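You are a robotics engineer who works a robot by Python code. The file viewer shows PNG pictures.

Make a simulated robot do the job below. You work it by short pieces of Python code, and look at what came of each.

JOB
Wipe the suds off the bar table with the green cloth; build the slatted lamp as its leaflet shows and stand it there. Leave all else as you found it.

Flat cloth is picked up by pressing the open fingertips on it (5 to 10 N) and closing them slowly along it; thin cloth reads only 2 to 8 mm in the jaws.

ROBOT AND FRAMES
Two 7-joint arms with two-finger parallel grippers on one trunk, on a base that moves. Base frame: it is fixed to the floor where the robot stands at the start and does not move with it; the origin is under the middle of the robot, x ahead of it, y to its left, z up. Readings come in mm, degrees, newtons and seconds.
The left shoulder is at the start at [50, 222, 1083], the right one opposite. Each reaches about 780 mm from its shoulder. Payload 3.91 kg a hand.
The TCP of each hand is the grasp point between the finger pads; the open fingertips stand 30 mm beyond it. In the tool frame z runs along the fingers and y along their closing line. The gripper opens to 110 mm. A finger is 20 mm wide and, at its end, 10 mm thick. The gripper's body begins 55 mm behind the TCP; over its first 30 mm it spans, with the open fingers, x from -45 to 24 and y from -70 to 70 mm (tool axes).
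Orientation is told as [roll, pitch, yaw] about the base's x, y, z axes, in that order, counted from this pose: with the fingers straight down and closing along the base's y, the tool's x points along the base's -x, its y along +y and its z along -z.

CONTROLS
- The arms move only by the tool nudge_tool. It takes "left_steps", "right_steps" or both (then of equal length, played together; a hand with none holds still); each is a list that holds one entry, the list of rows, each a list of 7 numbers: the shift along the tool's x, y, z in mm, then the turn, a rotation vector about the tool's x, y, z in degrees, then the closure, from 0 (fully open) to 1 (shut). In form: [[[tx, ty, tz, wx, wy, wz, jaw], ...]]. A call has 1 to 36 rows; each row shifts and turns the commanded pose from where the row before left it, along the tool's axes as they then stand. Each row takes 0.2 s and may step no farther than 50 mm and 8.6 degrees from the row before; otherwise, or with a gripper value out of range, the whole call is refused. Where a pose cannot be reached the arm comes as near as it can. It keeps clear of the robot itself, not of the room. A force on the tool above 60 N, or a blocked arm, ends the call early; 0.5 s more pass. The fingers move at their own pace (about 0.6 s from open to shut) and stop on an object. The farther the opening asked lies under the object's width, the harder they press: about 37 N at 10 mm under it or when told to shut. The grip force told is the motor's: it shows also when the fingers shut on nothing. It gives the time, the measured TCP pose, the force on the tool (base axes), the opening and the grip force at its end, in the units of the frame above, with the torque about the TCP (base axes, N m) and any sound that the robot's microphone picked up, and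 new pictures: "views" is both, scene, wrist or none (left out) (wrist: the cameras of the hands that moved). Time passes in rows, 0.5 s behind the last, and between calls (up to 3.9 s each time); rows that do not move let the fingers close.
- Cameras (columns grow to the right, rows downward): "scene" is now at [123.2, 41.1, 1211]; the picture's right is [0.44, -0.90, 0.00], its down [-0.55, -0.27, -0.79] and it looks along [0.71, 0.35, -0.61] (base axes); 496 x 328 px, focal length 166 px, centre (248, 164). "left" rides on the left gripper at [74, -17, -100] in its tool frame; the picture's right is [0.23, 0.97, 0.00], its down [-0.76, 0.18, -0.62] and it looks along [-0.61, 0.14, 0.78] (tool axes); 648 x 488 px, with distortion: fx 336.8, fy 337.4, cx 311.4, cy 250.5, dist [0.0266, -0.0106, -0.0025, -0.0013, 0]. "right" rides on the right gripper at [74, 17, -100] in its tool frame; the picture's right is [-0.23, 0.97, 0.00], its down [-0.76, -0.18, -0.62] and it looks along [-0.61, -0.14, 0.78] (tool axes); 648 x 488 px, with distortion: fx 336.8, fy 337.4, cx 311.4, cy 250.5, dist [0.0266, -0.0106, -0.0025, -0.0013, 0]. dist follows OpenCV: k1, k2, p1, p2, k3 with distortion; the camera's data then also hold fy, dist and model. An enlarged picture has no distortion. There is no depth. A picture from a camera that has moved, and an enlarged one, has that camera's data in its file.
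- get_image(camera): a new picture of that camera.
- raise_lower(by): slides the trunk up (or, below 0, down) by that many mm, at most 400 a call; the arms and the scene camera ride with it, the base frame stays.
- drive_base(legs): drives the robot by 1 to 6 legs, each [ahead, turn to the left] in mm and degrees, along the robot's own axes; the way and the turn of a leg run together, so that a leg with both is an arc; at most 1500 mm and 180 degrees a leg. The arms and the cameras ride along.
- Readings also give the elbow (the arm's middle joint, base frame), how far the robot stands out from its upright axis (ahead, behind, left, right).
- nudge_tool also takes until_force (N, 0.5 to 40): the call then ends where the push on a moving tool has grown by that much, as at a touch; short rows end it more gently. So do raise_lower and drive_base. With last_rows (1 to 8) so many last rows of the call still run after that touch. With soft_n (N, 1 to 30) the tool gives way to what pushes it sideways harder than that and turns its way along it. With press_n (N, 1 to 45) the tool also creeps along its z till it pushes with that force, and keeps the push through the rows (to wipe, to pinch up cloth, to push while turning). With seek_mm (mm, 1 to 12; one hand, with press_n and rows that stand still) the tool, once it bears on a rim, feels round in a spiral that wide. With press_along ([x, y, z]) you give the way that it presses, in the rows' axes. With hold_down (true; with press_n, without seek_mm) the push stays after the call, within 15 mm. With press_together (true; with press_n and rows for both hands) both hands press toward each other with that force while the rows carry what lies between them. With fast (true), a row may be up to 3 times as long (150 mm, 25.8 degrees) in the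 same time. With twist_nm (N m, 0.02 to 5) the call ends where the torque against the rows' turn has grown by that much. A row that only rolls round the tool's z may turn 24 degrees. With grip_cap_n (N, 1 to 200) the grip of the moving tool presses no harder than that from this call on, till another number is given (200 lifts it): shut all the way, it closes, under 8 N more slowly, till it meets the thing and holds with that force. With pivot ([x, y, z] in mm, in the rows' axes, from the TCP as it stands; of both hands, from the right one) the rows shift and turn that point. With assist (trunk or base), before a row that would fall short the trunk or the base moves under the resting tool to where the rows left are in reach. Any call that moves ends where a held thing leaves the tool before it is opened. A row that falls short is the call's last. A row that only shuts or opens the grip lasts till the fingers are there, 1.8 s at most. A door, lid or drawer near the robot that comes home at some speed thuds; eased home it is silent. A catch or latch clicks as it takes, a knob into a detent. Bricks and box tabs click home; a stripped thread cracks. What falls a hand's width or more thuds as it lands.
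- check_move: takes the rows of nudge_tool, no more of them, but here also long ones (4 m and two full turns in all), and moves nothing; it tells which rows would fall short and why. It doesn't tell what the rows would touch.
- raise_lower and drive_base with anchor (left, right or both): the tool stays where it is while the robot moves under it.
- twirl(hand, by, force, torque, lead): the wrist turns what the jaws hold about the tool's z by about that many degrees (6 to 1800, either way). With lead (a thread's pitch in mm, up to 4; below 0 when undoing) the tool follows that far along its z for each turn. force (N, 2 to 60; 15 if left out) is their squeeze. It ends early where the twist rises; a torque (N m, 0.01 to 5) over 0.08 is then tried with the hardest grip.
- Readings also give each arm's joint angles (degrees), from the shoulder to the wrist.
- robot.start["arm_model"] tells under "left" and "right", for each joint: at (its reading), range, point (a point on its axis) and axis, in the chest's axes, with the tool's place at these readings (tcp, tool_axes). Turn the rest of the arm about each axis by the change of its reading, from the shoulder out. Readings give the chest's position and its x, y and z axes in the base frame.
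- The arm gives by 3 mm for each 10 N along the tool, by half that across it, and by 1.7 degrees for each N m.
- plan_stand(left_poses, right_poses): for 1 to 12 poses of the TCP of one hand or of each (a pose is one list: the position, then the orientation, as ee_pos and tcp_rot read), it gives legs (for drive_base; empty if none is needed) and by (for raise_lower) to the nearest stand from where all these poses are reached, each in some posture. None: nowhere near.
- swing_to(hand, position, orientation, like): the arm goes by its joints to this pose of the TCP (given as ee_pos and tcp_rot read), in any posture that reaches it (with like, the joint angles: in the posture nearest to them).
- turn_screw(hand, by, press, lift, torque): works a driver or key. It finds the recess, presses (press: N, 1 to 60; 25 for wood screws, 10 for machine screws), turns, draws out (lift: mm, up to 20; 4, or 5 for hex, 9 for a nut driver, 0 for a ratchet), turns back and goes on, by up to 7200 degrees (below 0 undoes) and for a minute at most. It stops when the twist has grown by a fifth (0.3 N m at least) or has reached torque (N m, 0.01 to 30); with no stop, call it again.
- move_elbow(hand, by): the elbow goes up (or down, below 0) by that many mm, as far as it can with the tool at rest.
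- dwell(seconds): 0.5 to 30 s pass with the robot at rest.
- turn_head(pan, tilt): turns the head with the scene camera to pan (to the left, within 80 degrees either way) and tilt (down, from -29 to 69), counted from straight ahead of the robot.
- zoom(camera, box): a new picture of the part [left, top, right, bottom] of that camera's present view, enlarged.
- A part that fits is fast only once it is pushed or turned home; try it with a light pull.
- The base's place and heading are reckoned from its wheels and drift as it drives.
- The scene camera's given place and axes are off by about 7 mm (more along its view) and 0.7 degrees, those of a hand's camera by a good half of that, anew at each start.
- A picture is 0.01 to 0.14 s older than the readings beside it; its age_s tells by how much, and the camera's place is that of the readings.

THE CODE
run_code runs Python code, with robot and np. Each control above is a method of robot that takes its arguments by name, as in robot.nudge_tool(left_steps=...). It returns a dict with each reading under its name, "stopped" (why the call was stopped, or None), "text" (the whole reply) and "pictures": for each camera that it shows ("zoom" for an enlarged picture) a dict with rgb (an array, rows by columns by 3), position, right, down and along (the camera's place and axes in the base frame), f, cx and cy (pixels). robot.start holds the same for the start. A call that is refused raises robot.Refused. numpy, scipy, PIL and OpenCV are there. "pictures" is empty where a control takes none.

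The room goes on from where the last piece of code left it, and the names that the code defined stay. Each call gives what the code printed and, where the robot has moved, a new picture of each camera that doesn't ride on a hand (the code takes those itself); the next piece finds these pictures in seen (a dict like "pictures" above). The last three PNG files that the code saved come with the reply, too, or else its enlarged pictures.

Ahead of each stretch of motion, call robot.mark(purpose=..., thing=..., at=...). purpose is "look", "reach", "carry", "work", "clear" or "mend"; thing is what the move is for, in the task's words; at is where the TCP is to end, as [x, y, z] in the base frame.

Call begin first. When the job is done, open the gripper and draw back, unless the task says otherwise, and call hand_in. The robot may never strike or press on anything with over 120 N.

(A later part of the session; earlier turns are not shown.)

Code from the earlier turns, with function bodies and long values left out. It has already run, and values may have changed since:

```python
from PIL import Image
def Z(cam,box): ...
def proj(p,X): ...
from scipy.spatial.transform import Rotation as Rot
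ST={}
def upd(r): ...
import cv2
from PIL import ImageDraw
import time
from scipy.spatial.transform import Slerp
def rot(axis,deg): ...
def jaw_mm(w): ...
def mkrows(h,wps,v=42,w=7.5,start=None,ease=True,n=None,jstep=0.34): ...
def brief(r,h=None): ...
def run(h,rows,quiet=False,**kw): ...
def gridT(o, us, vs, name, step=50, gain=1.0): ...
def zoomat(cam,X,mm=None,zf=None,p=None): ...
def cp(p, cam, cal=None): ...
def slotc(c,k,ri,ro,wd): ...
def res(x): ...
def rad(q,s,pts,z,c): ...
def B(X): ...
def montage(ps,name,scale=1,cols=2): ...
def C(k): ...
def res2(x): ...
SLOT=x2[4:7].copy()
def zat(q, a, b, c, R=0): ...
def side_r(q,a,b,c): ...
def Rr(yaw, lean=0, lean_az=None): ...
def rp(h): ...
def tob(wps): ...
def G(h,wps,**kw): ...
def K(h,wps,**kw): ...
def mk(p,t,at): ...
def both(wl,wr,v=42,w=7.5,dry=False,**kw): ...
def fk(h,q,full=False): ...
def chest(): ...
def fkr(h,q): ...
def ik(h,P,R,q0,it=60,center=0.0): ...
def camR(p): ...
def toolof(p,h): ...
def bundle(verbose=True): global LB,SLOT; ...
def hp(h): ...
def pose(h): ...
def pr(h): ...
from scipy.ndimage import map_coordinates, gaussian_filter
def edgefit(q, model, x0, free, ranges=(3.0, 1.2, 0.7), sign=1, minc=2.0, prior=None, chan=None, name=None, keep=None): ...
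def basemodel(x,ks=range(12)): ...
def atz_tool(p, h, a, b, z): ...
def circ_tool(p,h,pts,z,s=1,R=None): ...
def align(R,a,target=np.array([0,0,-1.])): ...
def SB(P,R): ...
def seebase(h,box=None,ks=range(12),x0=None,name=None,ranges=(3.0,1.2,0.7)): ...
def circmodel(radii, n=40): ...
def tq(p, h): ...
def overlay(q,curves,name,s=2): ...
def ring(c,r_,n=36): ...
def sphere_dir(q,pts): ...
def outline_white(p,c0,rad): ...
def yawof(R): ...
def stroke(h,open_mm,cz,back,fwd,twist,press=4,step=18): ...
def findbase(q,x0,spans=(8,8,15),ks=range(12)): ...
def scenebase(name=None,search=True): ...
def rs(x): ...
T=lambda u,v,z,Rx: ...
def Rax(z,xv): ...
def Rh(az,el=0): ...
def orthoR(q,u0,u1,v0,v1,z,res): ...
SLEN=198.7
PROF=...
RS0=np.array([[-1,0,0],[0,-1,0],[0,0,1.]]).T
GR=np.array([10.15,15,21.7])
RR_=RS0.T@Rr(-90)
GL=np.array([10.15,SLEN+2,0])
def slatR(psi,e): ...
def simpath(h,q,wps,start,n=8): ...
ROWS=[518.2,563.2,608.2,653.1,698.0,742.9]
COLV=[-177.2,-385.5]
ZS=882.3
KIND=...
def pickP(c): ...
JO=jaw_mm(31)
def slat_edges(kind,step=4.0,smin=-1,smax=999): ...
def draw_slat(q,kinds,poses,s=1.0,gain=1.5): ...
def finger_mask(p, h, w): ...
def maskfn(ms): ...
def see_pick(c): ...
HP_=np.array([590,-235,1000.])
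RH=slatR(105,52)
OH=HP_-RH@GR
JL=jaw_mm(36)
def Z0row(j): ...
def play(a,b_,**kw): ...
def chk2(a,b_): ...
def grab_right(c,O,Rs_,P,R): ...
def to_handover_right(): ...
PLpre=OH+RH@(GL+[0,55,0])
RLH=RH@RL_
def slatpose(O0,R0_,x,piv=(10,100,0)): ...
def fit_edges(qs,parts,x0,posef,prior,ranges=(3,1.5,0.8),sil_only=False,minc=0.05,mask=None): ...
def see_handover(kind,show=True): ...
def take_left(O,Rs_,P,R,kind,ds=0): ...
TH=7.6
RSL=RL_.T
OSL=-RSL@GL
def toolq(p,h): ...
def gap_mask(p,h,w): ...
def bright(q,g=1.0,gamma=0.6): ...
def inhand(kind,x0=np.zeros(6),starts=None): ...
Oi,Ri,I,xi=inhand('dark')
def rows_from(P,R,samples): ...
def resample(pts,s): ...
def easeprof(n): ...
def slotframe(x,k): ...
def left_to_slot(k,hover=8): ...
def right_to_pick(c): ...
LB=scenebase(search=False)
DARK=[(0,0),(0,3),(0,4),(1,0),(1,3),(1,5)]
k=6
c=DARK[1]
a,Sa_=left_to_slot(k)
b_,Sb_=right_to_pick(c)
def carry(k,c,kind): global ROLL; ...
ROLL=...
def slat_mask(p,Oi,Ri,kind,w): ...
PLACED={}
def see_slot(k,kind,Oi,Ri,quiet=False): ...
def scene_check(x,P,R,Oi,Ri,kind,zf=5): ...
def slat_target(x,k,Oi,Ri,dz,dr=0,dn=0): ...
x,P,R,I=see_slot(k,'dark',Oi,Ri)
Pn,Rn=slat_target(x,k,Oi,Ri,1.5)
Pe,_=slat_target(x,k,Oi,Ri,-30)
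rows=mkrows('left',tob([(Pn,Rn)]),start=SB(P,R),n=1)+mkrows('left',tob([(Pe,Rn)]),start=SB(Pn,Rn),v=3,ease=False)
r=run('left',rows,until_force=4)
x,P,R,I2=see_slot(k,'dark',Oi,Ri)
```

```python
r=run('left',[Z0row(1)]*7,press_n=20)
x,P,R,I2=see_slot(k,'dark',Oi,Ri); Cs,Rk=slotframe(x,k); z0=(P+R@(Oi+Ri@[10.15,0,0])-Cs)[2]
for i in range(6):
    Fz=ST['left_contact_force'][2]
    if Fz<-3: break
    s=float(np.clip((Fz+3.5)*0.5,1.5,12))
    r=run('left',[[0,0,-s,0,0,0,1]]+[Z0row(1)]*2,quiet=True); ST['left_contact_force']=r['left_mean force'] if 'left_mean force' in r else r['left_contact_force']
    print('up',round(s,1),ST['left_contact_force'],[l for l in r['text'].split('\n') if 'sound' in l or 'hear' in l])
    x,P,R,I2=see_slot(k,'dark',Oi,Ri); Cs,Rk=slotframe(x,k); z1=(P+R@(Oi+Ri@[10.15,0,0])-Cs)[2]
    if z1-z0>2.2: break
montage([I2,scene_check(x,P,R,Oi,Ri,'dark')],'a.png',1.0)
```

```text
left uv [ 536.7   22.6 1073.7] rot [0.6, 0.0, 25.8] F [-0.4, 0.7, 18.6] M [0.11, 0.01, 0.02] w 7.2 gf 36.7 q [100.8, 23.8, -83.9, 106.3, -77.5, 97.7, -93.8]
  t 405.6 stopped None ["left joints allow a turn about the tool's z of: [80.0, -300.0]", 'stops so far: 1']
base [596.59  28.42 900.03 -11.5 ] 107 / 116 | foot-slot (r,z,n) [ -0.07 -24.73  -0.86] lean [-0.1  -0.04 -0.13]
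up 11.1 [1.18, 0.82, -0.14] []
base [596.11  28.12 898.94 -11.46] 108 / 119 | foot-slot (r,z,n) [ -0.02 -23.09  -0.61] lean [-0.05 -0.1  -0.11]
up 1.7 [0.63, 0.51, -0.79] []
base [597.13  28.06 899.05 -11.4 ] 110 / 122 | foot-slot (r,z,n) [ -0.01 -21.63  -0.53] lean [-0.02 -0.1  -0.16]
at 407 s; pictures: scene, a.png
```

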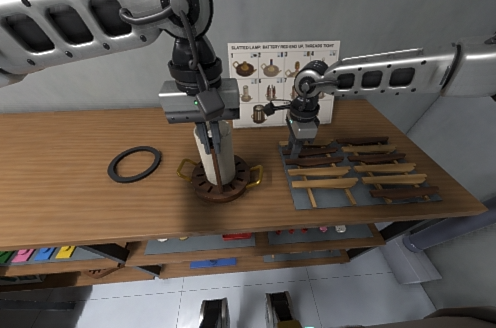

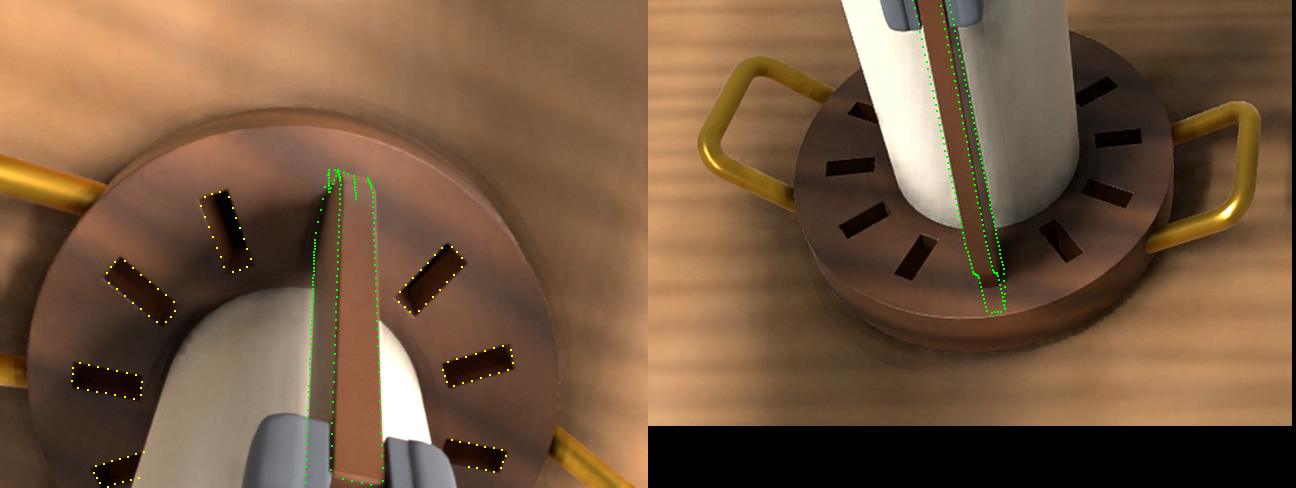

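```python
TAU=float(np.degrees(Rot.from_matrix(Rr(195).T@RLH).as_rotvec())[0]); print(TAU,np.degrees(Rot.from_matrix(Rr(195).T@RLH).as_rotvec()))
JR=jaw_mm(14.5)
def see_pick(c):
    p=Z('right',[190,70,450,266]); q=cp(p,'right'); P,R=toolof(p,'right')
    O0=np.array([ROWS[c[1]],COLV[c[0]],ZS]); pf=lambda x:[(O0+x[:3],rot([0,0,1],x[3])@RS0)]
    m=maskfn([finger_mask(p,'right',ST['right_grip_width'])]); E=slat_edges(KIND[c],2,smax=90); out=[]
    for du in (-3,0,3):
        for dv in (-3,0,3):
            out.append(fit_edges([q],[E],np.array([du,dv,0,0.]),pf,[3,3,0.12,0.5],ranges=(2,1,0.6),mask=m))
    out.sort(key=lambda a:-a[1]); x,ni,n=out[0]
    print('slat',c,'offset',x.round(2),ni,'/',n)
    if ni<0.55*n: draw_slat(q,[KIND[c]],pf(x)).save('bad.png'); raise RuntimeError('pick fit')
    return pf(x)[0],P,R,draw_slat(q,[KIND[c]],pf(x))
def left_to_handover(yaw0):
    P,R=hp('left'); y0=yaw0+((yawof(R)-yaw0+180)%360-180)
    n=int(np.ceil(np.hypot(195-y0,TAU)/8.2))+1; n=max(n,8); s=np.cumsum(np.r_[0.5,np.ones(n-2),0.5]); s/=s[-1]
    top=np.array([P[0],P[1],1150]); pp,_=resample([P,top,PLpre+[0,25,8],PLpre],np.clip(s*1.0,0,1)); pp[0]=np.maximum(pp[0],pp[0])
    S=[(pp[i],Rr(y0+(195-y0)*t)@rot([1,0,0],TAU*t),JL) for i,t in enumerate(s)]
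    return rows_from(P,R,S)
def release_and_fetch(k,kind,c):
    PLACED[k]=kind; yaw=(LB[3]+15+30*k-180+65)%360-65
    I=None
    if c is not None: (O,Rs_),P,R,I=see_pick(c)
    Pl=hp('left')[0]; mk('clear',kind+' slat',Pl+[0,0,55])
    run('left',[Z0row(JR)],quiet=True)
    a=[[0,0,-10,0,0,0,JR],[0,0,-22,0,0,0,JR],[0,0,-22,0,0,0,JR]]
    if c is None: run('left',a); return
    Pg=O+Rs_@GR; Rg=Rs_@RR_; mk('reach',KIND[c]+' slat',Pg)
    b_=mkrows('right',tob([(Pg+[0,0,22],Rg),(Pg,Rg)]),start=SB(P,R),v=20)
    r=play(a,b_)
    if abs(r['right_contact_force'][2])>4: brief(r,'right'); raise RuntimeError('touch')
    r=run('right',[Z0row(1)],quiet=True); print('right grip',r['right_grip_width'],r['right_grip_force'],r['right_contact_force'])
    if not 18.5<r['right_grip_width']<21.5: raise RuntimeError('grip')
    b_=to_handover_right(); a=left_to_handover(yaw)
    if not chk2(a,b_): raise RuntimeError('reach')
    mk('carry',KIND[c]+' slat to the left hand',HP_)
    r=play(a,b_); print('at hand-over, t',r['time'],r['left_joint angles'],r['right_joint angles'])
    return I
r=run('left',[[0,0,1.5,0,0,0,1]]*4,until_force=3)
Ip=release_and_fetch(6,'dark',c)
O,Rs_,P,R,I=see_handover('dark'); montage([Ip]+I+[zoomat('scene',B([598,29,980]),zf=3)],'a.png')
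```

```text
-38.0 [-38.   0.   0.]
left uv [ 537.4   24.1 1075.3] rot [0.5, 0.3, 25.6] F [0.9, -0.7, 0.0] M [0.05, -0.08, 0.02] w 7.2 gf 37.3 q [100.8, 23.7, -83.8, 106.1, -77.3, 97.9, -93.9]
  t 408.5 stopped stopped in row 4 (left hand): the force on the tool changed by as much as was asked; the commanded pose now lies on the row's line, as far along as the tool got ["left joints allow a turn about the tool's z of: [80.0, -300.0]", 'stops so far: 1', "stopped in row 4 (left hand): the force on the tool changed by as much as was asked; the commanded pose now lies on the row's line, as far along as the tool got"]
slat (0, 3) offset [-0.38  2.02  0.06  0.06] 95 / 148
right grip 19.6 36.3 [0.7, 0.1, -0.2]
at hand-over, t 416.3 [140.0, 21.7, -116.1, 107.0, -39.3, 39.0, 79.1] [107.8, 59.7, -124.6, 91.9, -25.1, 67.7, 82.4]
slat vs right hand: top off [-3.2  0.6 -5.2] foot off [-1.8  0.6 -5.7] turn [ 0.1 -0.1  0.4] [184, 183, 94, 93] / 226
at 416 s; pictures: scene, a.png
```

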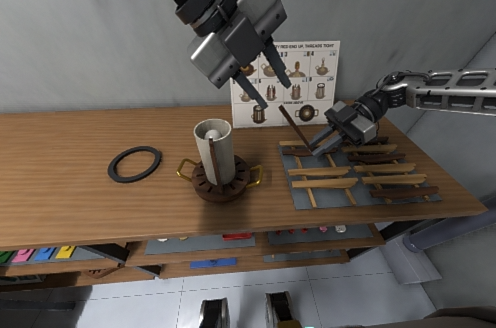

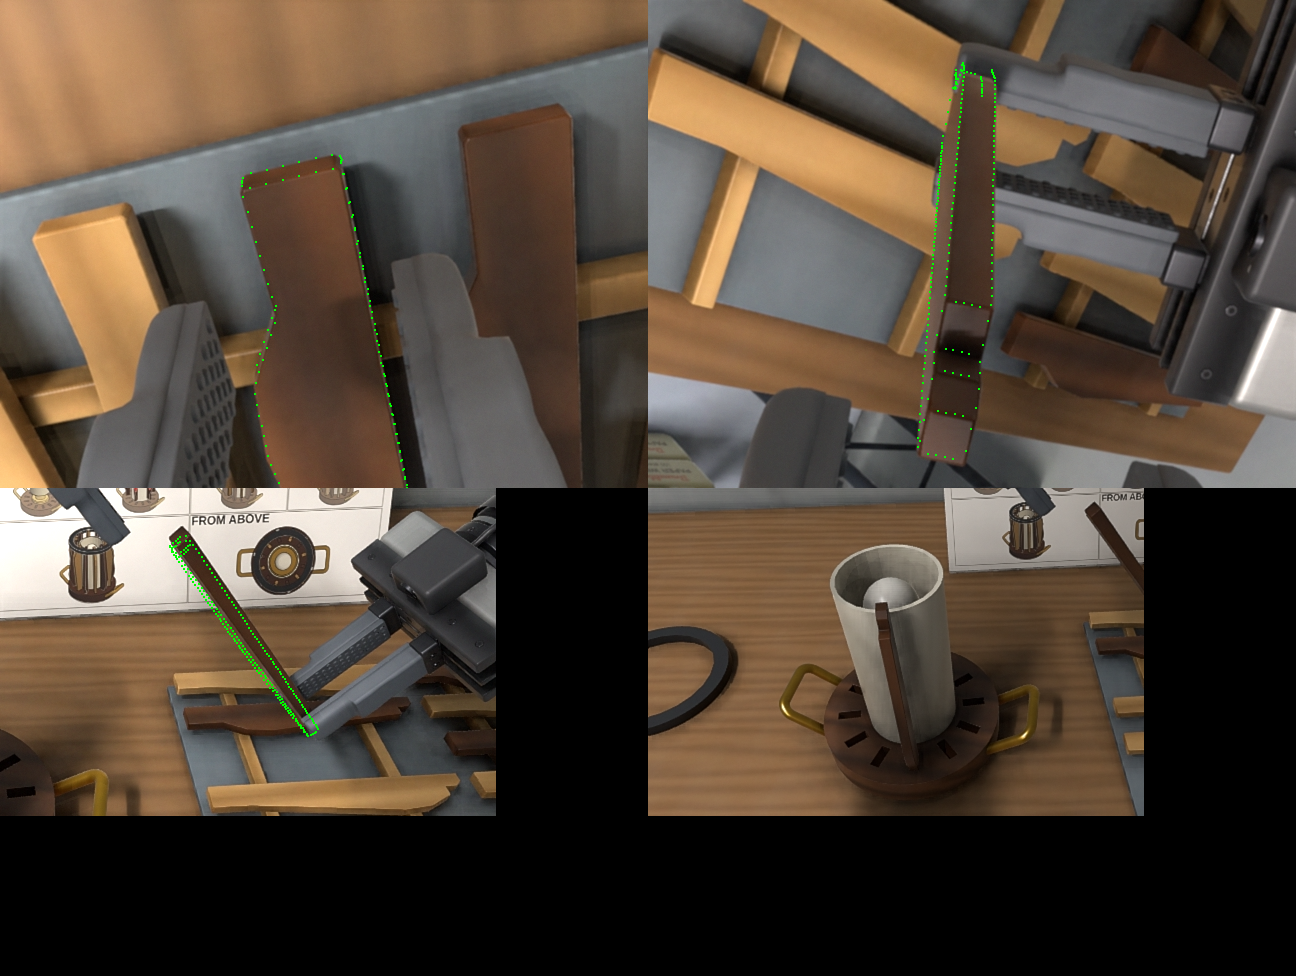

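```python
PLpre=OH+RH@(GL+[-2.5,55,-5])
def see_handover(kind,show=True):
    pL=Z('left',[205,35,415,193]); qL=cp(pL,'left'); P,R=toolof(pL,'left')
    Pr,Rr_=hp('right'); R0_=Rr_@RR_.T; O0=Pr-R0_@GR
    E=slat_edges(kind,2.5); m=maskfn([finger_mask(pL,'left',ST['left_grip_width'])])
    out=[]
    for dn in (-8,-6.5,-5,-3.5,-2):
      for dr in (-4.5,-2,0.5):
        O1,R1_=slatpose(O0,R0_,np.array([dr,0,dn,0,0,0.3]),(10,15,0))
        pf=lambda x:[slatpose(O1,R1_,x,(10,15,0))]
        x,ni,n=fit_edges([qL],[E],np.zeros(6),pf,[1,0.5,1,0.6,0.05,0.2],ranges=(1.8,1,0.6),mask=m)
        out.append((ni,n,pf(x)[0]))
    out.sort(key=lambda a:-a[0]); ni,n,(O,Rs_)=out[0]
    print('slat vs right hand: top off',(R0_.T@(O+Rs_@GL-O0-R0_@GL)).round(1),'foot off',(R0_.T@(O-O0)).round(1),'turn',np.degrees(Rot.from_matrix(R0_.T@Rs_).as_rotvec()).round(1),[o[0] for o in out[:4]],'/',n)
    I=draw_slat(qL,[kind],[(O,Rs_)])
    if ni<0.5*n: I.save('bad.png'); raise RuntimeError('hand-over fit')
    return O,Rs_,P,R,[I]
def carry(k,c,kind):
    # the right hand opens and draws back, then both go on
    run('right',[Z0row(JO)],quiet=True)
    a,Sa_=left_to_slot(k); a=[Z0row(1)]+a
    P,R=hp('right'); back=[[0,0,-16,0,0,0,JO],[0,0,-24,0,0,0,JO]]
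    if c is not None: b_=back+right_to_pick(c,(P-R[:,2]*40,R))[0]
    else: b_=back+mkrows('right',tob([((560,-260,1080),Rr(125),JO)]),start=SB(P-R[:,2]*40,R),w=8.2)
    mk('carry',kind+' slat to its slot',Sa_[-1][0])
    if not chk2(a,b_): raise RuntimeError('reach')
    r=play(a,b_); print('over slot',k,'t',r['time'],r['left_joint angles'],r['right_joint angles']); return r
def right_to_pick(c,st):
    P,R=st; T_=pickP(c); y0=yawof(R)%360; TR=float(np.degrees(Rot.from_matrix(Rr(105).T@(RH@RR_)).as_rotvec())[1])
    Rg=Rr(270); sl=Slerp([0,1],Rot.from_matrix([R,Rg])); n=int(np.ceil(np.degrees(Rot.from_matrix(R.T@Rg).magnitude())/8.3))
    pp,_=resample([P,np.r_[(P*0.5+T_*0.5)[:2],1025],T_+[0,0,85]],np.arange(1,n+1)/n)
    S=[(pp[i],sl((i+1)/n).as_matrix(),JO) for i in range(n)]+[(T_+[0,0,58],Rg,JO),(T_+[0,0,45],Rg,JO)]
    return rows_from(P,R,S),S
def insert(k,kind,Oi,Ri):
    x,P,R,I0=see_slot(k,kind,Oi,Ri)
    Pn,Rn=slat_target(x,k,Oi,Ri,2.5)
    r=G('left',[(Pn,Rn)],start=SB(P,R),n=2,ease=False,quiet=True)
    x,P,R,I=see_slot(k,kind,Oi,Ri)
    Pn,Rn=slat_target(x,k,Oi,Ri,1.8); Pe,_=slat_target(x,k,Oi,Ri,-30)
    mk('work','set the '+kind+' slat home in its slot',Pe+[0,0,6])
    rows=mkrows('left',tob([(Pn,Rn)]),start=SB(P,R),n=1)+mkrows('left',tob([(Pe,Rn)]),start=SB(Pn,Rn),v=4,ease=False)
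    r=upd(robot.nudge_tool(left_steps=[rows],until_force=6)); print(r['stopped'][:40] if r['stopped'] else None,r['left_contact_force'],[l for l in r['text'].split('\n') if 'sound' in l])
    x,P,R,I2=see_slot(k,kind,Oi,Ri); Cs,Rk=slotframe(x,k); d=Rk.T@(P+R@(Oi+Ri@[10.15,0,0])-Cs)
    return d,[I,I2]
take_left(O,Rs_,P,R,'dark',1)
Oi,Ri,I,xi=inhand('dark',starts=[(dr,ds,0) for dr in (-1.5,0,1.5) for ds in (-2,0,2)])
k=4; c=DARK[2]
r=carry(k,c,'dark')
Oi,Ri,I2,xi=inhand('dark',xi,starts=[(0,0,tl) for tl in (-0.4,0,0.4)])
x,P,R,I3=see_slot(k,'dark',Oi,Ri)
montage(I2+[I3,scene_check(x,P,R,Oi,Ri,'dark')],'a.png')
```

```text
left grip 7.5 37.0 F [1.0, -0.5, 0.3] [0.6, -0.5, -0.5]
  in hand [-0.49  0.28 -0.26 -0.1  -0.   -0.21] 189 / 205 foot [ -1.15   0.07 200.42]
  in hand [-0.39  0.43 -0.27 -0.1   0.   -0.23] 188 / 205 foot [ -1.12   0.06 200.27]
  in hand [-0.76  2.4  -0.27 -0.08  0.    0.02] 187 / 206 foot [ -0.7   0.  198.3]
over slot 4 t 428.3 [104.2, 32.3, -83.4, 103.2, -74.9, 100.5, -164.2] [100.3, 30.9, -112.6, 79.7, -77.8, 75.2, -43.2]
  in hand [ 0.59  1.69 -0.4   0.34 -0.02 -0.4 ] 192 / 214 foot [ -0.7   -1.49 199.01]
  in hand [ 0.58  1.66 -0.39  0.34 -0.02 -0.39] 188 / 213 foot [ -0.69  -1.49 199.03]
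  in hand [ 0.76  2.   -0.38  0.29 -0.02 -0.89] 181 / 213 foot [ -2.1   -1.32 198.67]
base [594.13  28.24 899.47 -11.59] 82 / 82 | foot-slot (r,z,n) [-4.93  6.84  0.03] lean [ 0.33  0.44 -0.86]
at 428 s; pictures: scene, a.png
```

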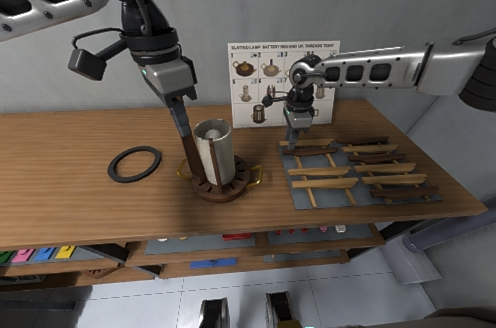

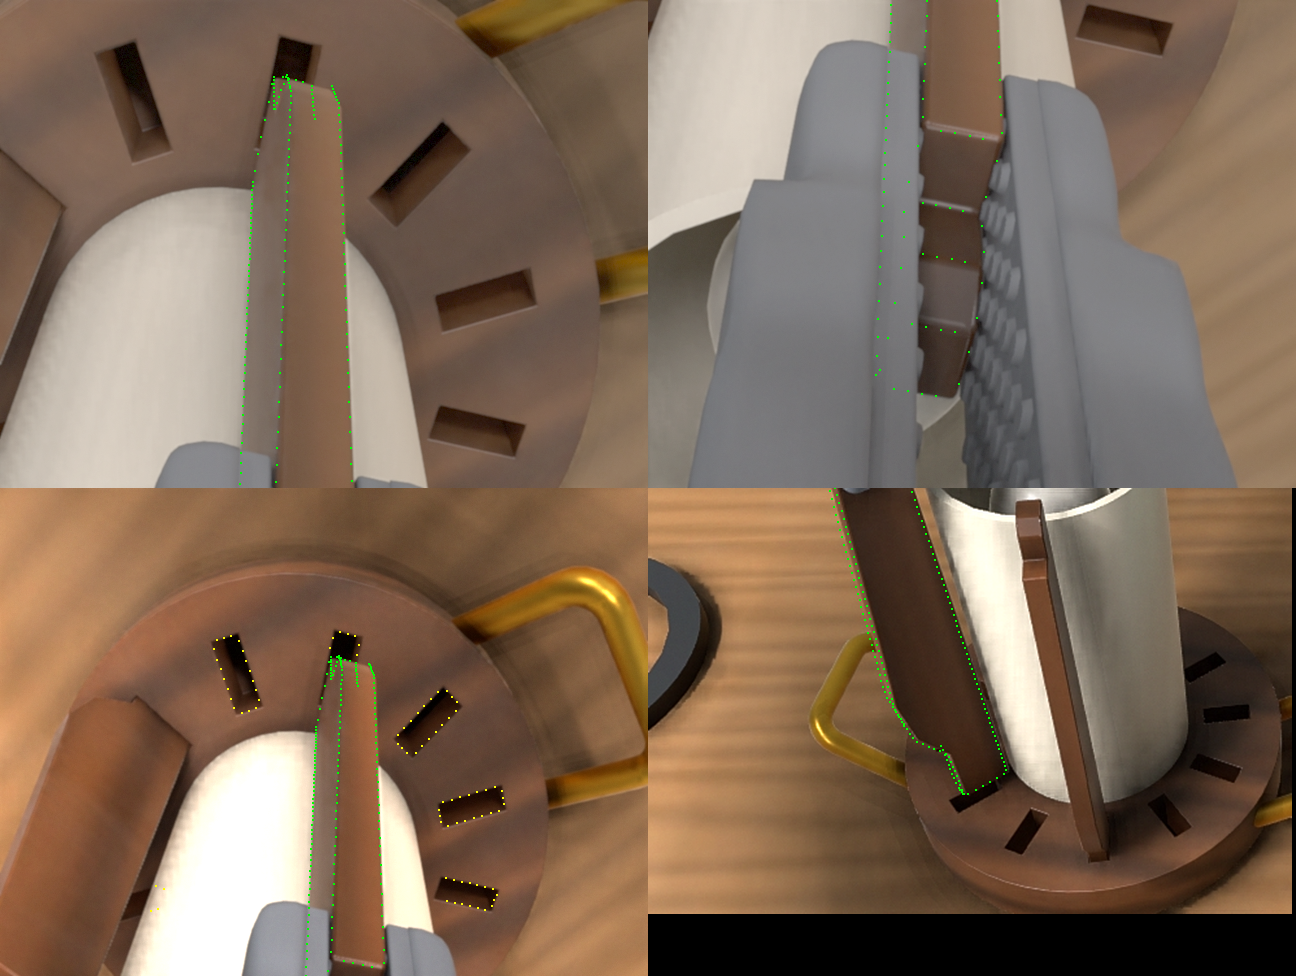

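```python
LBS=LB.copy(); LB=np.array([596.3,27.8,899.2,-11.35])
def scenebase(name=None,search=False):
    global LBS
    q=cp(zoomat('scene',B([LBS[0],LBS[1],915]),zf=6),'scene'); x0=findbase(q,LBS) if search else LBS
    xS,ni,n=edgefit(q,basemodel,x0,[0,1,3],name=1,ranges=(1.5,0.8)); print('base by head',xS.round(2),ni,n)
    if name: edgefit.img.resize((992,656)).save(name)
    return xS
def scene_check(x,P,R,Oi,Ri,kind,zf=5):
    off=LBS[:3]-x[:3]; O_=P+R@Oi+off
    return draw_slat(cp(zoomat('scene',B(O_+[0,0,50]),zf=zf),'scene'),[kind],[(O_,R@Ri)],s=1.3)
def finish(k,kind,c):
    d,I=insert(k,kind,Oi,Ri)
    if d[1]>-22.5: montage(I,'a.png'); raise RuntimeError('not home')
    Ip=release_and_fetch(k,kind,c)
    return I+([Ip] if Ip is not None else [])
I=finish(4,'dark',DARK[2])
O,Rs_,P,R,I2=see_handover('dark'); montage(I[1:]+I2+[zoomat('scene',B([598,29,980]),zf=3)],'a.png')
```

```text
base [594.12  28.32 899.7  -11.55] 85 / 88 | foot-slot (r,z,n) [-5.    6.61  0.04] lean [ 0.33  0.4  -0.86]
base [595.55  30.05 897.93 -11.69] 90 / 96 | foot-slot (r,z,n) [-0.49  3.69  0.59] lean [0.11 0.12 0.09]
stopped in row 9 (left hand): the force  [0.1, 0.1, 1.2] []
base [595.05  27.98 899.51 -11.55] 72 / 73 | foot-slot (r,z,n) [  0.81 -23.69  -0.36] lean [-0.07 -0.07 -0.1 ]
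slat (0, 4) offset [0.55 2.66 0.05 0.09] 113 / 150
right grip 19.7 36.9 [0.1, 0.6, 0.2]
at hand-over, t 441.0 [148.8, 17.1, -126.9, 107.9, -20.1, 33.7, 63.8] [106.7, 60.1, -123.3, 91.7, -25.7, 67.8, 82.6]
slat vs right hand: top off [-3.3  0.8 -5.4] foot off [-1.3  0.7 -6.6] turn [ 0.4 -0.   0.6] [180, 174, 174, 173] / 219
at 441 s; pictures: scene, a.png
```

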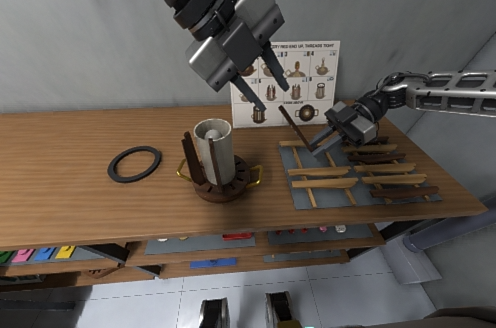

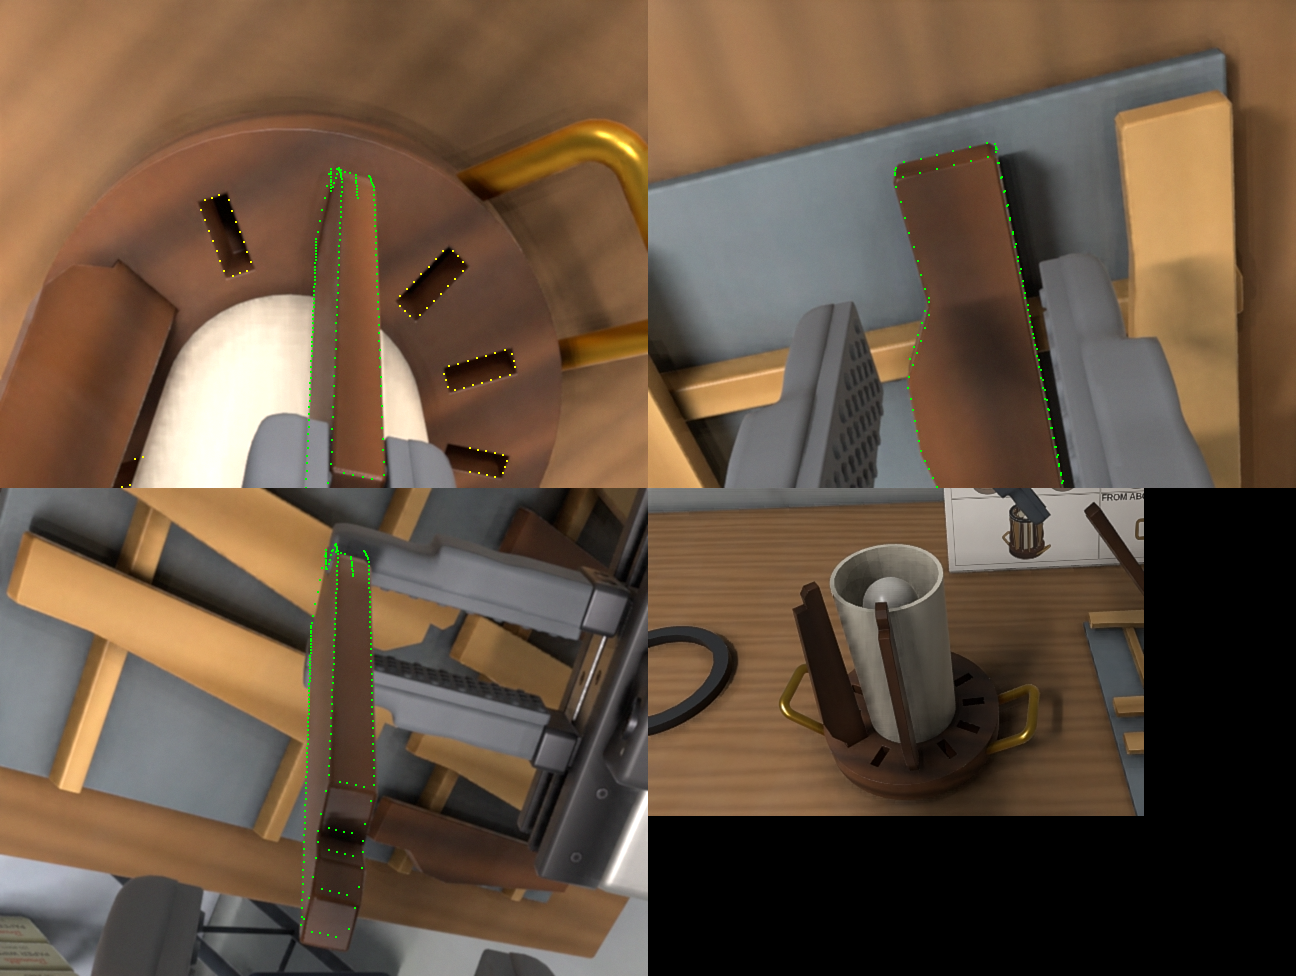

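```python
def cycle(k,kind,cnext):
    global Oi,Ri,O,Rs_,P,R
    take_left(O,Rs_,P,R,kind,1)
    Oi,Ri,I,xi=inhand(kind,starts=[(dr,ds,0) for dr in (-1.5,0,1.5) for ds in (-2,0,2)])
    carry(k,cnext,kind)
    Oi,Ri,I2,xi=inhand(kind,xi,starts=[(0,0,tl) for tl in (-0.4,0,0.4)]+[(1,1,0),(-1,-1,0)])
    x,P,R,I3=see_slot(k,kind,Oi,Ri,quiet=True); I4=scene_check(x,P,R,Oi,Ri,kind)
    I=finish(k,kind,cnext); out=[I2[0],I4,I[0]]+I[2:]
    if cnext is not None:
        O,Rs_,P,R,I5=see_handover(KIND[cnext]); out+=I5
    montage(out+[zoomat('scene',B([598,29,980]),zf=3)],'a.png',0.75,3)
cycle(8,'dark',DARK[3])
```

```text
left grip 7.1 36.9 F [0.8, 0.1, 0.5] [0.2, 0.2, 0.5]
  in hand [ 0.24  3.18 -0.09  0.03 -0.01 -0.52] 184 / 200 foot [ -1.43  -0.18 197.52]
  in hand [ 0.69  5.04 -0.2   0.02  0.   -0.54] 180 / 199 foot [ -1.04  -0.25 195.66]
  in hand [ 0.6  -0.16 -0.07  0.2  -0.    0.16] 180 / 199 foot [  1.13  -0.73 200.86]
over slot 8 t 448.9 [122.6, 11.1, -105.8, 89.3, -57.6, 83.2, -45.7] [107.1, 86.7, -114.0, 119.7, -92.5, 83.4, -55.9]
  in hand [ 1.11  4.34 -0.13  0.32 -0.04 -1.18] 185 / 196 foot [ -2.69  -1.18 196.32]
  in hand [ 1.03  4.11 -0.17  0.37 -0.03 -0.68] 185 / 203 foot [ -1.15  -1.37 196.58]
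  in hand [ 1.    4.07 -0.16  0.38 -0.03 -0.67] 184 / 203 foot [ -1.15  -1.38 196.62]
base [598.37  28.07 899.6  -11.55] 89 / 103 | foot-slot (r,z,n) [-2.81 13.33  1.45] lean [ 0.2   0.23 -1.26]
base [599.53  29.38 899.79 -11.53] 78 / 94 | foot-slot (r,z,n) [0.18 3.13 0.31] lean [-0.08  0.23 -0.11]
stopped in row 4 (left hand): the force  [0.1, 0.0, 0.4] []
base [599.34  29.04 900.11 -11.43] 77 / 92 | foot-slot (r,z,n) [ 1.45 -2.53 -1.45] lean [ 0.16 -0.32  0.35]
Traceback (most recent call last):
  File "code108", line 13, in <module>
    cycle(8,'dark',DARK[3])
    ~~~~~^^^^^^^^^^^^^^^^^^
  File "code108", line 9, in cycle
    I=finish(k,kind,cnext); out=[I2[0],I4,I[0]]+I[2:]
  File "code107", line 14, in finish
    if d[1]>-22.5: montage(I,'a.png'); raise RuntimeError('not home')
                                       ^^^^^^^^^^^^^^^^^^^^^^^^^^^^^^
RuntimeError: not home
at 451 s; pictures: scene, a.png
```

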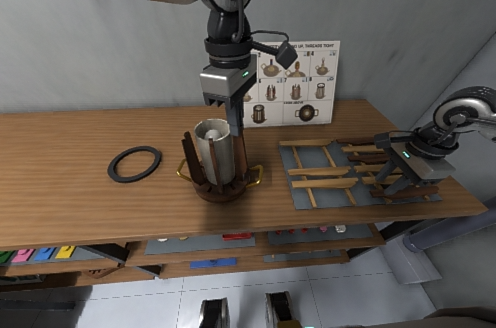

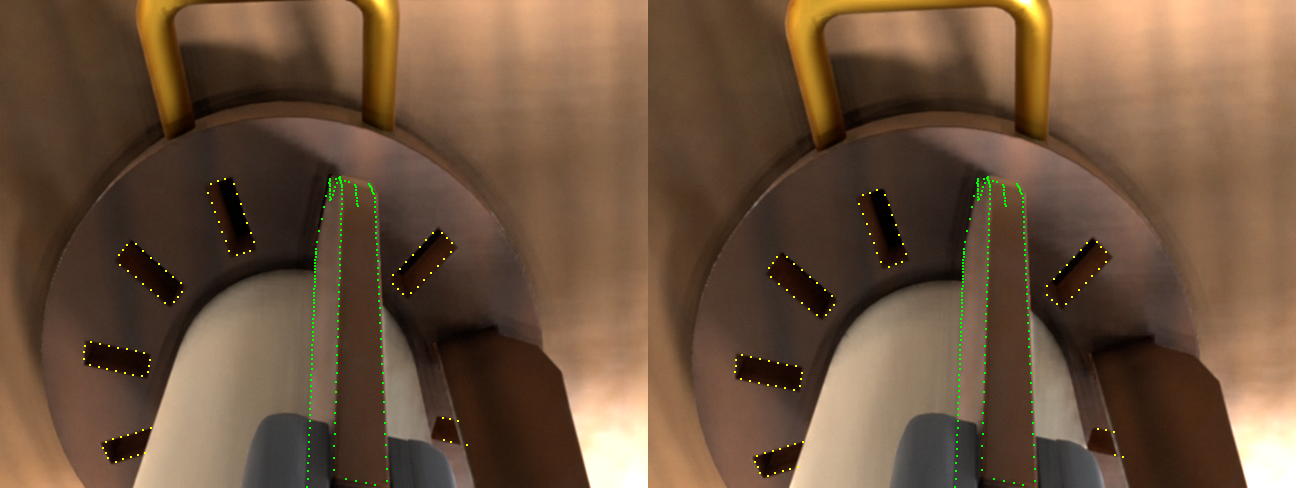

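```python
k=8
p=Z('left',[265,60,373,141]); q=toolq(p,'left')
alt=slatpose(OSL,RSL,np.array([1.03,4.11,-0.17,0.37,-0.03,-0.68]),(10,185,0))
x,P,R,I3=see_slot(k,'dark',*alt)
montage([Image.fromarray(bright(q)['rgb']),draw_slat(bright(q),['dark'],[alt],gain=1),scene_check(x,P,R,*alt,'dark',zf=8),scene_check(x,P,R,Oi,Ri,'dark',zf=8)],'a.png')
```

```text
base [599.33  29.01 900.18 -11.43] 79 / 92 | foot-slot (r,z,n) [ 2.95 -2.82 -1.63] lean [ 0.2  -0.31  0.85]
at 451 s; pictures: a.png
```

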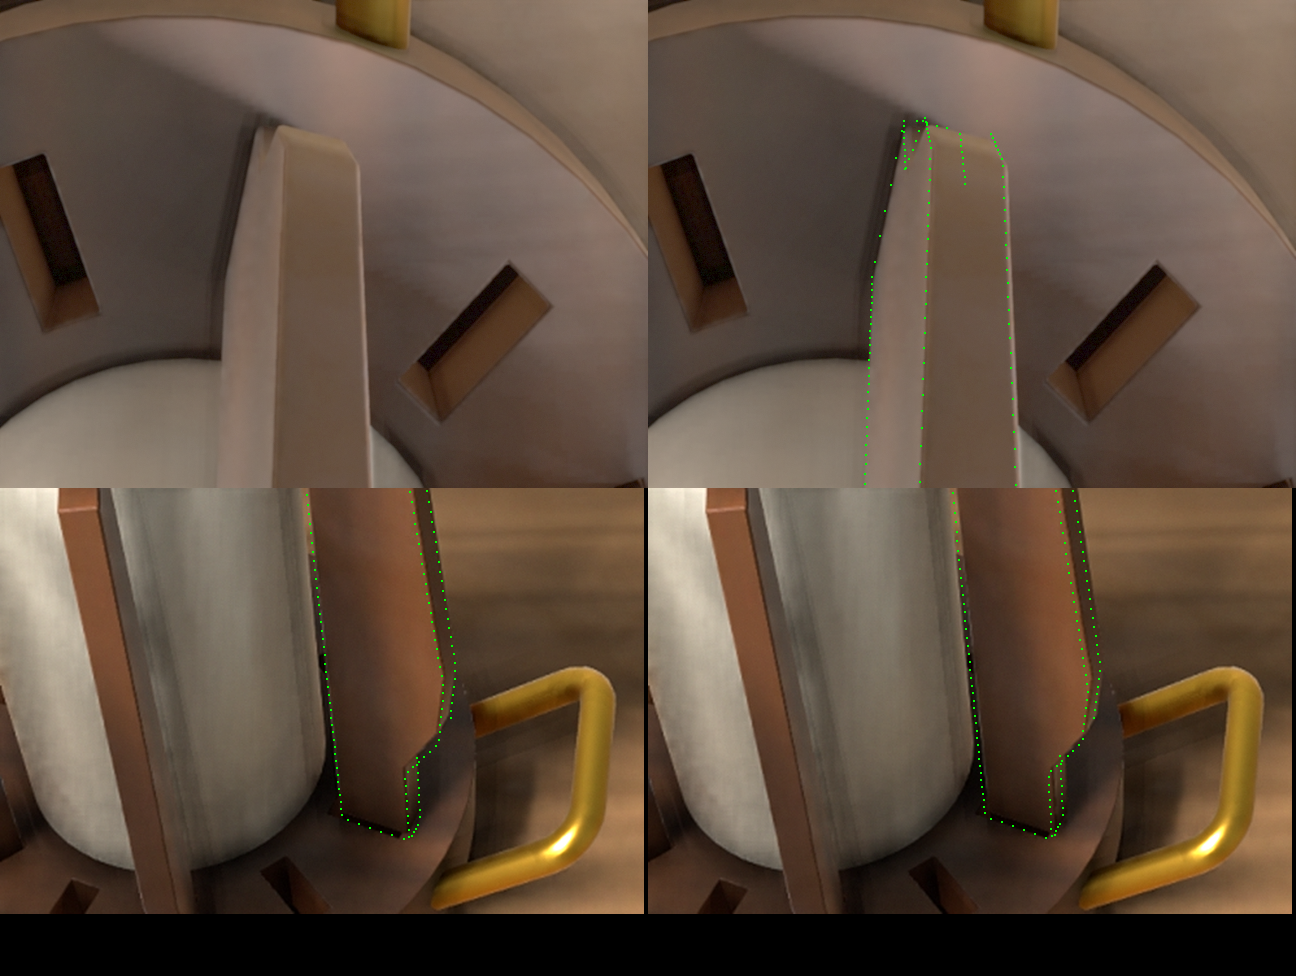

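```python
from matplotlib.path import Path as MPath
```

```text
Traceback (most recent call last):
  File "code110", line 2, in <module>
    from matplotlib.path import Path as MPath
ModuleNotFoundError: No module named 'matplotlib'
at 451 s; pictures: none, as the robot has not moved
```

```python
def inside(kind,X,m=0.08):
    pf=PROF[kind][1:-1]; s=X[...,1]; wmax=np.interp(s,pf[:,0]+np.arange(len(pf))*1e-6,pf[:,1])
    return (s>m)&(s<SLEN-m)&(X[...,0]>m)&(X[...,0]<wmax-m)&(np.abs(X[...,2])<TH/2-m)
def vis_edges(kind,O,R_,cam,step=2.5,ncross=9):
    E=list(slat_edges(kind,step)); E=[e for e in E if abs(e[1][2])<0.9]; pf=PROF[kind]; n=len(pf); ns=[]
    for i in range(n):
        d=pf[(i+1)%n]-pf[i]; t=np.array([d[1],d[0],0])/np.linalg.norm(d); ns.append(np.array([t[1],-t[0],0]))
    c=R_.T@(cam-O)
    for i in range(n):
        s,w=pf[i]; vw=c-[w,s,0]; sil=(ns[i]@vw)*(ns[i-1]@vw)<0
        if sil or ns[i]@ns[i-1]<0.8:
            for z in np.linspace(-2.8,2.8,ncross*(2 if sil else 1)): E.append((np.array([w,s,z]),np.array([0,0,1.]),ns[i],ns[i-1]))
    E=np.array(E); d=c-E[:,0]; d/=np.linalg.norm(d,axis=1)[:,None]
    X=E[:,0][:,None]+np.arange(0.7,200,1.0)[None,:,None]*d[:,None]
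    return E[~inside(kind,X).any(1)]
def inhand(kind,x0=np.zeros(6),starts=None,ds_sig=1.5):
    p1=Z('left',[262,62,378,149]); p2=Z('left',[245,165,385,270]); p3=Z('left',[250,110,390,215]); ps=(p1,p2,p3); qs=[toolq(p,'left') for p in ps]
    m=maskfn([gap_mask(p,'left',ST['left_grip_width']) for p in ps])
    pf=lambda x:[slatpose(OSL,RSL,x,(10,185,0))]
    E=vis_edges(kind,*pf(np.array(x0,float))[0],qs[0]['position'])
    out=[]
    for d in (starts or [(dr,ds,tl) for dr in (-1.5,0,1.5) for ds in (-2,0,2) for tl in (-0.7,0,0.7)]):
        xs=np.array(x0,float)+[d[0],d[1],0,0,0,d[2]]
        x,ni,n=fit_edges(qs,[E],xs,pf,[1.5,ds_sig,0.15,0.3,0.05,0.5],ranges=(1.5,0.8,0.5),mask=m,minc=0.03)
        out.append((ni,n,x))
    out.sort(key=lambda a:-a[0]); x=out[0][2]; O,R_=pf(x)[0]
    for o in out[:3]:
        Oo,Ro=pf(o[2])[0]; print('  in hand',o[2].round(2),o[0],'/',o[1],'foot',(Oo+Ro@[10.15,0,0]).round(2))
    Is=[]
    for q in qs[:2]:
        I=Image.fromarray(bright(q)['rgb']); d=ImageDraw.Draw(I)
        for a_,b2 in proj(q,O+E[:,0]@R_.T): d.point((a_-.5,b2-.5),fill=(0,255,0))
        Is.append(I)
    return O,R_,Is,x
Oi,Ri,I,xi=inhand('dark',np.array([1,5,-0.15,0.35,0,-0.8]),starts=[(dr,ds,tl) for dr in (-1,0,1) for ds in (-2,0,2) for tl in (-0.3,0.3)])
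x,P,R,I3=see_slot(k,'dark',Oi,Ri)
montage(I+[I3,scene_check(x,P,R,Oi,Ri,'dark',zf=8)],'a.png')
```

```text
in hand [ 1.51  4.01 -0.23  0.29 -0.03 -1.2 ] 264 / 280 foot [ -2.35  -1.17 196.65]
  in hand [ 1.48  6.19 -0.26  0.31 -0.02 -1.  ] 256 / 276 foot [ -1.76  -1.26 194.48]
  in hand [ 1.44  6.11 -0.24  0.31 -0.02 -1.  ] 255 / 277 foot [ -1.77  -1.26 194.56]
base [599.34  29.02 900.14 -11.43] 77 / 90 | foot-slot (r,z,n) [ 1.78 -2.89 -1.43] lean [ 0.12 -0.32  0.33]
at 451 s; pictures: a.png
```

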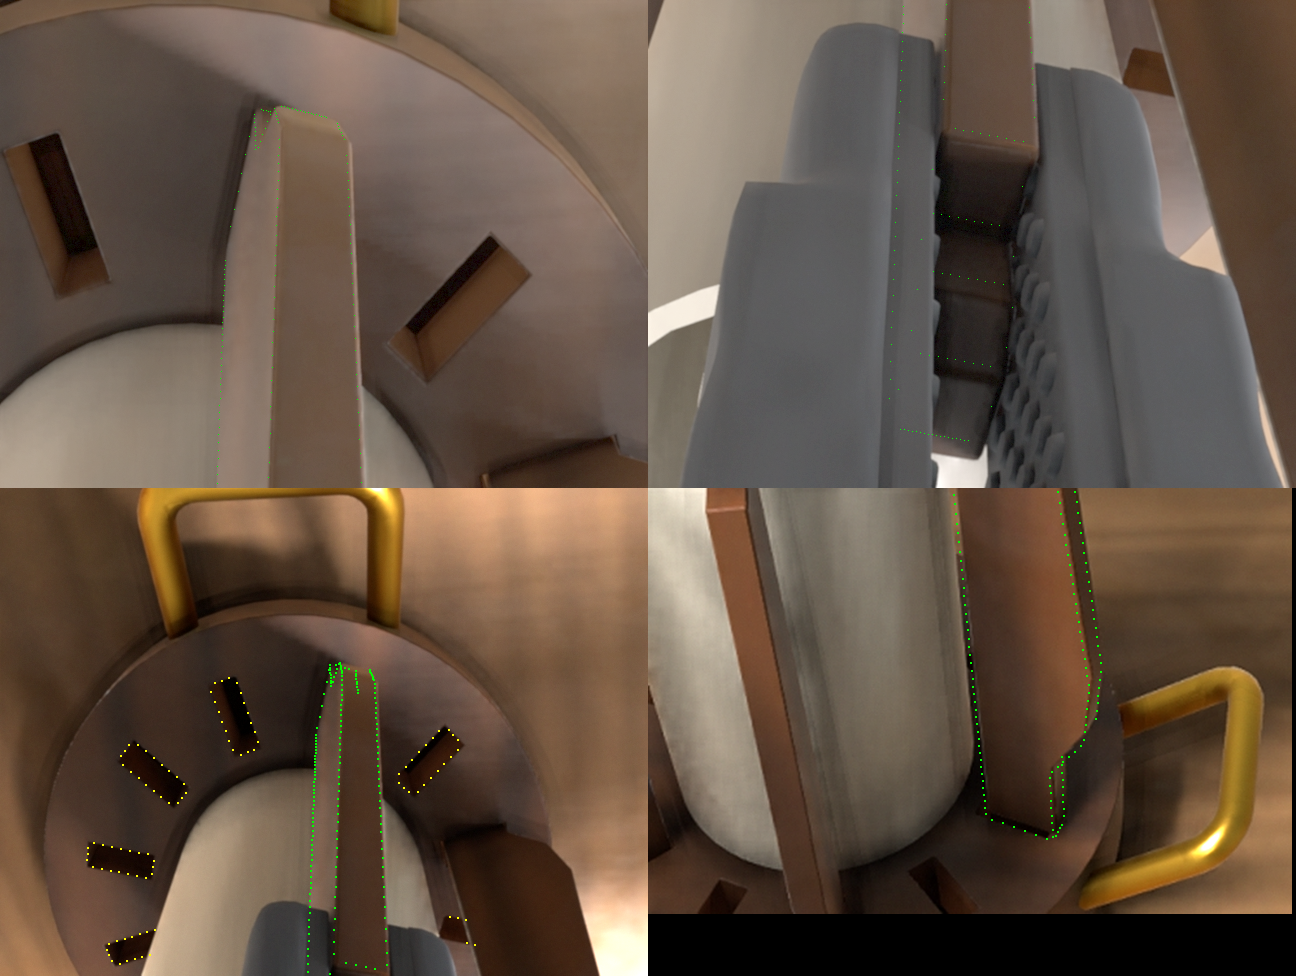

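```python
def edge_score(q,g,pts,tang):
    c=proj(q,pts); t=proj(q,pts+tang*0.5)-c; nn=np.stack([t[...,1],-t[...,0]],-1); nn/=np.linalg.norm(nn,axis=-1,keepdims=True)
    sm=lambda o:np.stack([map_coordinates(g[...,k],[(c+o*nn)[...,1]-.5,(c+o*nn)[...,0]-.5],order=1,mode='nearest') for k in range(3)],-1)
    a,b,m=sm(2.5),sm(-2.5),sm(0)
    return np.linalg.norm((a-b).mean(-2),axis=-1)+0.7*np.linalg.norm((a+b-2*m).mean(-2),axis=-1)
def logim(q,s): return np.log(np.stack([gaussian_filter(q['rgb'][...,k].astype(float),s) for k in range(3)],-1)+8)
def inhand(kind,x0=None,ds0=1.0,sig=2.5,quiet=False):
    p1=Z('left',[262,62,378,149]); p2=Z('left',[245,165,385,270]); p3=Z('left',[250,110,390,215]); ps=(p1,p2,p3); qs=[toolq(p,'left') for p in ps]
    m=maskfn([gap_mask(p,'left',ST['left_grip_width']) for p in ps]); pf=lambda x:[slatpose(OSL,RSL,x,(10,185,0))]
    x=np.array([0,ds0,-0.2,0.25,0,-0.3]) if x0 is None else np.array(x0,float)
    # 1: the five cross edges of the top
    g=logim(qs[1],1.5); V5=np.array([(185.2,20.3),(185.2,12.3),(194,12.3),(SLEN,7.7),(SLEN,0)]); zz=np.linspace(-2.2,0.8,7)
    L=np.array([[[w,s,z] for z in zz] for s,w in V5])
    if (RSL@[0,0,1])[1]>0: L[...,2]*=-1
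    drs=np.arange(-6,6.01,0.1); dss=np.arange(-6,11.01,0.2); DR,DS=np.meshgrid(drs,dss,indexing='ij')
    X=OSL+(L[None,None]+np.stack([DR,DS,0*DR-0.2],-1)[:,:,None,None])@RSL.T
    sc=np.sqrt(edge_score(qs[1],g,X,RSL[:,2])+0.005).sum(-1)
    sc2=sc*(1-0.02*((DS-ds0)/sig)**2); i,j=np.unravel_index(sc2.argmax(),sc.shape); x[0],x[1]=drs[i],dss[j]
    # 2: the far silhouette gives the lean in the slat's plane
    sv=(47,30.3) if kind=='dark' else (0,20.3); g1=logim(qs[0],1.2); tls=np.arange(-2.5,2.5,0.02)
    for it in range(2):
        pts=np.array([(lambda O,R_:[O+R_@[sv[1],sv[0],z] for z in np.linspace(-2.3,2.3,12)])(*pf(np.r_[x[:5],t])[0]) for t in tls])
        s1=edge_score(qs[0],g1,pts,RSL[:,2]); pk=[a for a in range(1,len(tls)-1) if s1[a]>=s1[a-1] and s1[a]>s1[a+1]]; pk.sort(key=lambda a:-s1[a])
        x[5]=tls[pk[0]]
        # 3: the long edges give the sideways place
        E=vis_edges(kind,*pf(x)[0],qs[0]['position']); E=E[np.abs(E[:,1,2])<0.9]; out=[]
        for d in ((-0.6,0,0.6) if it==0 else (0,)):
            xs=x.copy(); xs[3]+=d
            out.append(fit_edges(qs,[E],xs,pf,[0.01,0.01,0.15,0.5,0.03,0.005],ranges=(1.5,0.8,0.5),mask=m,minc=0.03))
        out.sort(key=lambda a:-a[1]); x,ni,n=out[0]
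    O,R_=pf(x)[0]; print('  in hand',x.round(2),ni,'/',n,'foot',(O+R_@[10.15,0,0]).round(2),'| lean peaks',[(round(tls[a],2),round(s1[a],2)) for a in pk[:3]])
    E=vis_edges(kind,O,R_,qs[0]['position']); Is=[]
    for q in qs[:2]:
        I=Image.fromarray(bright(q)['rgb']); d=ImageDraw.Draw(I)
        for a_,b2 in proj(q,O+E[:,0]@R_.T): d.rectangle((a_-1,b2-1,a_,b2),fill=(0,255,0))
        Is.append(I)
    inhand.sc=sc
    return O,R_,Is,x
t=time.time(); Oi,Ri,I,xi=inhand('dark',ds0=5,sig=4); print(time.time()-t)
print([(round(d,1),round(inhand.sc[:,j].max(),2)) for j,d in list(enumerate(np.arange(-6,11.01,0.2)))[::5]])
x,P,R,I3=see_slot(k,'dark',Oi,Ri)
montage(I+[I3,scene_check(x,P,R,Oi,Ri,'dark',zf=8)],'a.png')
```

```text
in hand [ 1.4   6.   -0.26  0.31 -0.02 -0.92] 214 / 232 foot [ -1.57  -1.27 194.68] | lean peaks [(np.float64(-0.92), np.float64(0.33)), (np.float64(-1.02), np.float64(0.32)), (np.float64(-1.52), np.float64(0.22))]
2.884387493133545
[(np.float64(-6.0), np.float64(2.05)), (np.float64(-5.0), np.float64(2.48)), (np.float64(-4.0), np.float64(2.65)), (np.float64(-3.0), np.float64(2.74)), (np.float64(-2.0), np.float64(2.75)), (np.float64(-1.0), np.float64(2.8)), (np.float64(0.0), np.float64(3.05)), (np.float64(1.0), np.float64(3.36)), (np.float64(2.0), np.float64(3.62)), (np.float64(3.0), np.float64(3.7)), (np.float64(4.0), np.float64(3.73)), (np.float64(5.0), np.float64(3.89)), (np.float64(6.0), np.float64(3.98)), (np.float64(7.0), np.float64(3.88)), (np.float64(8.0), np.float64(3.62)), (np.float64(9.0), np.float64(3.56)), (np.float64(10.0), np.float64(3.43)), (np.float64(11.0), np.float64(3.14))]
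base [599.33  29.03 900.16 -11.44] 76 / 92 | foot-slot (r,z,n) [ 2.51 -0.91 -1.55] lean [ 0.14 -0.29  0.61]
at 451 s; pictures: a.png
```

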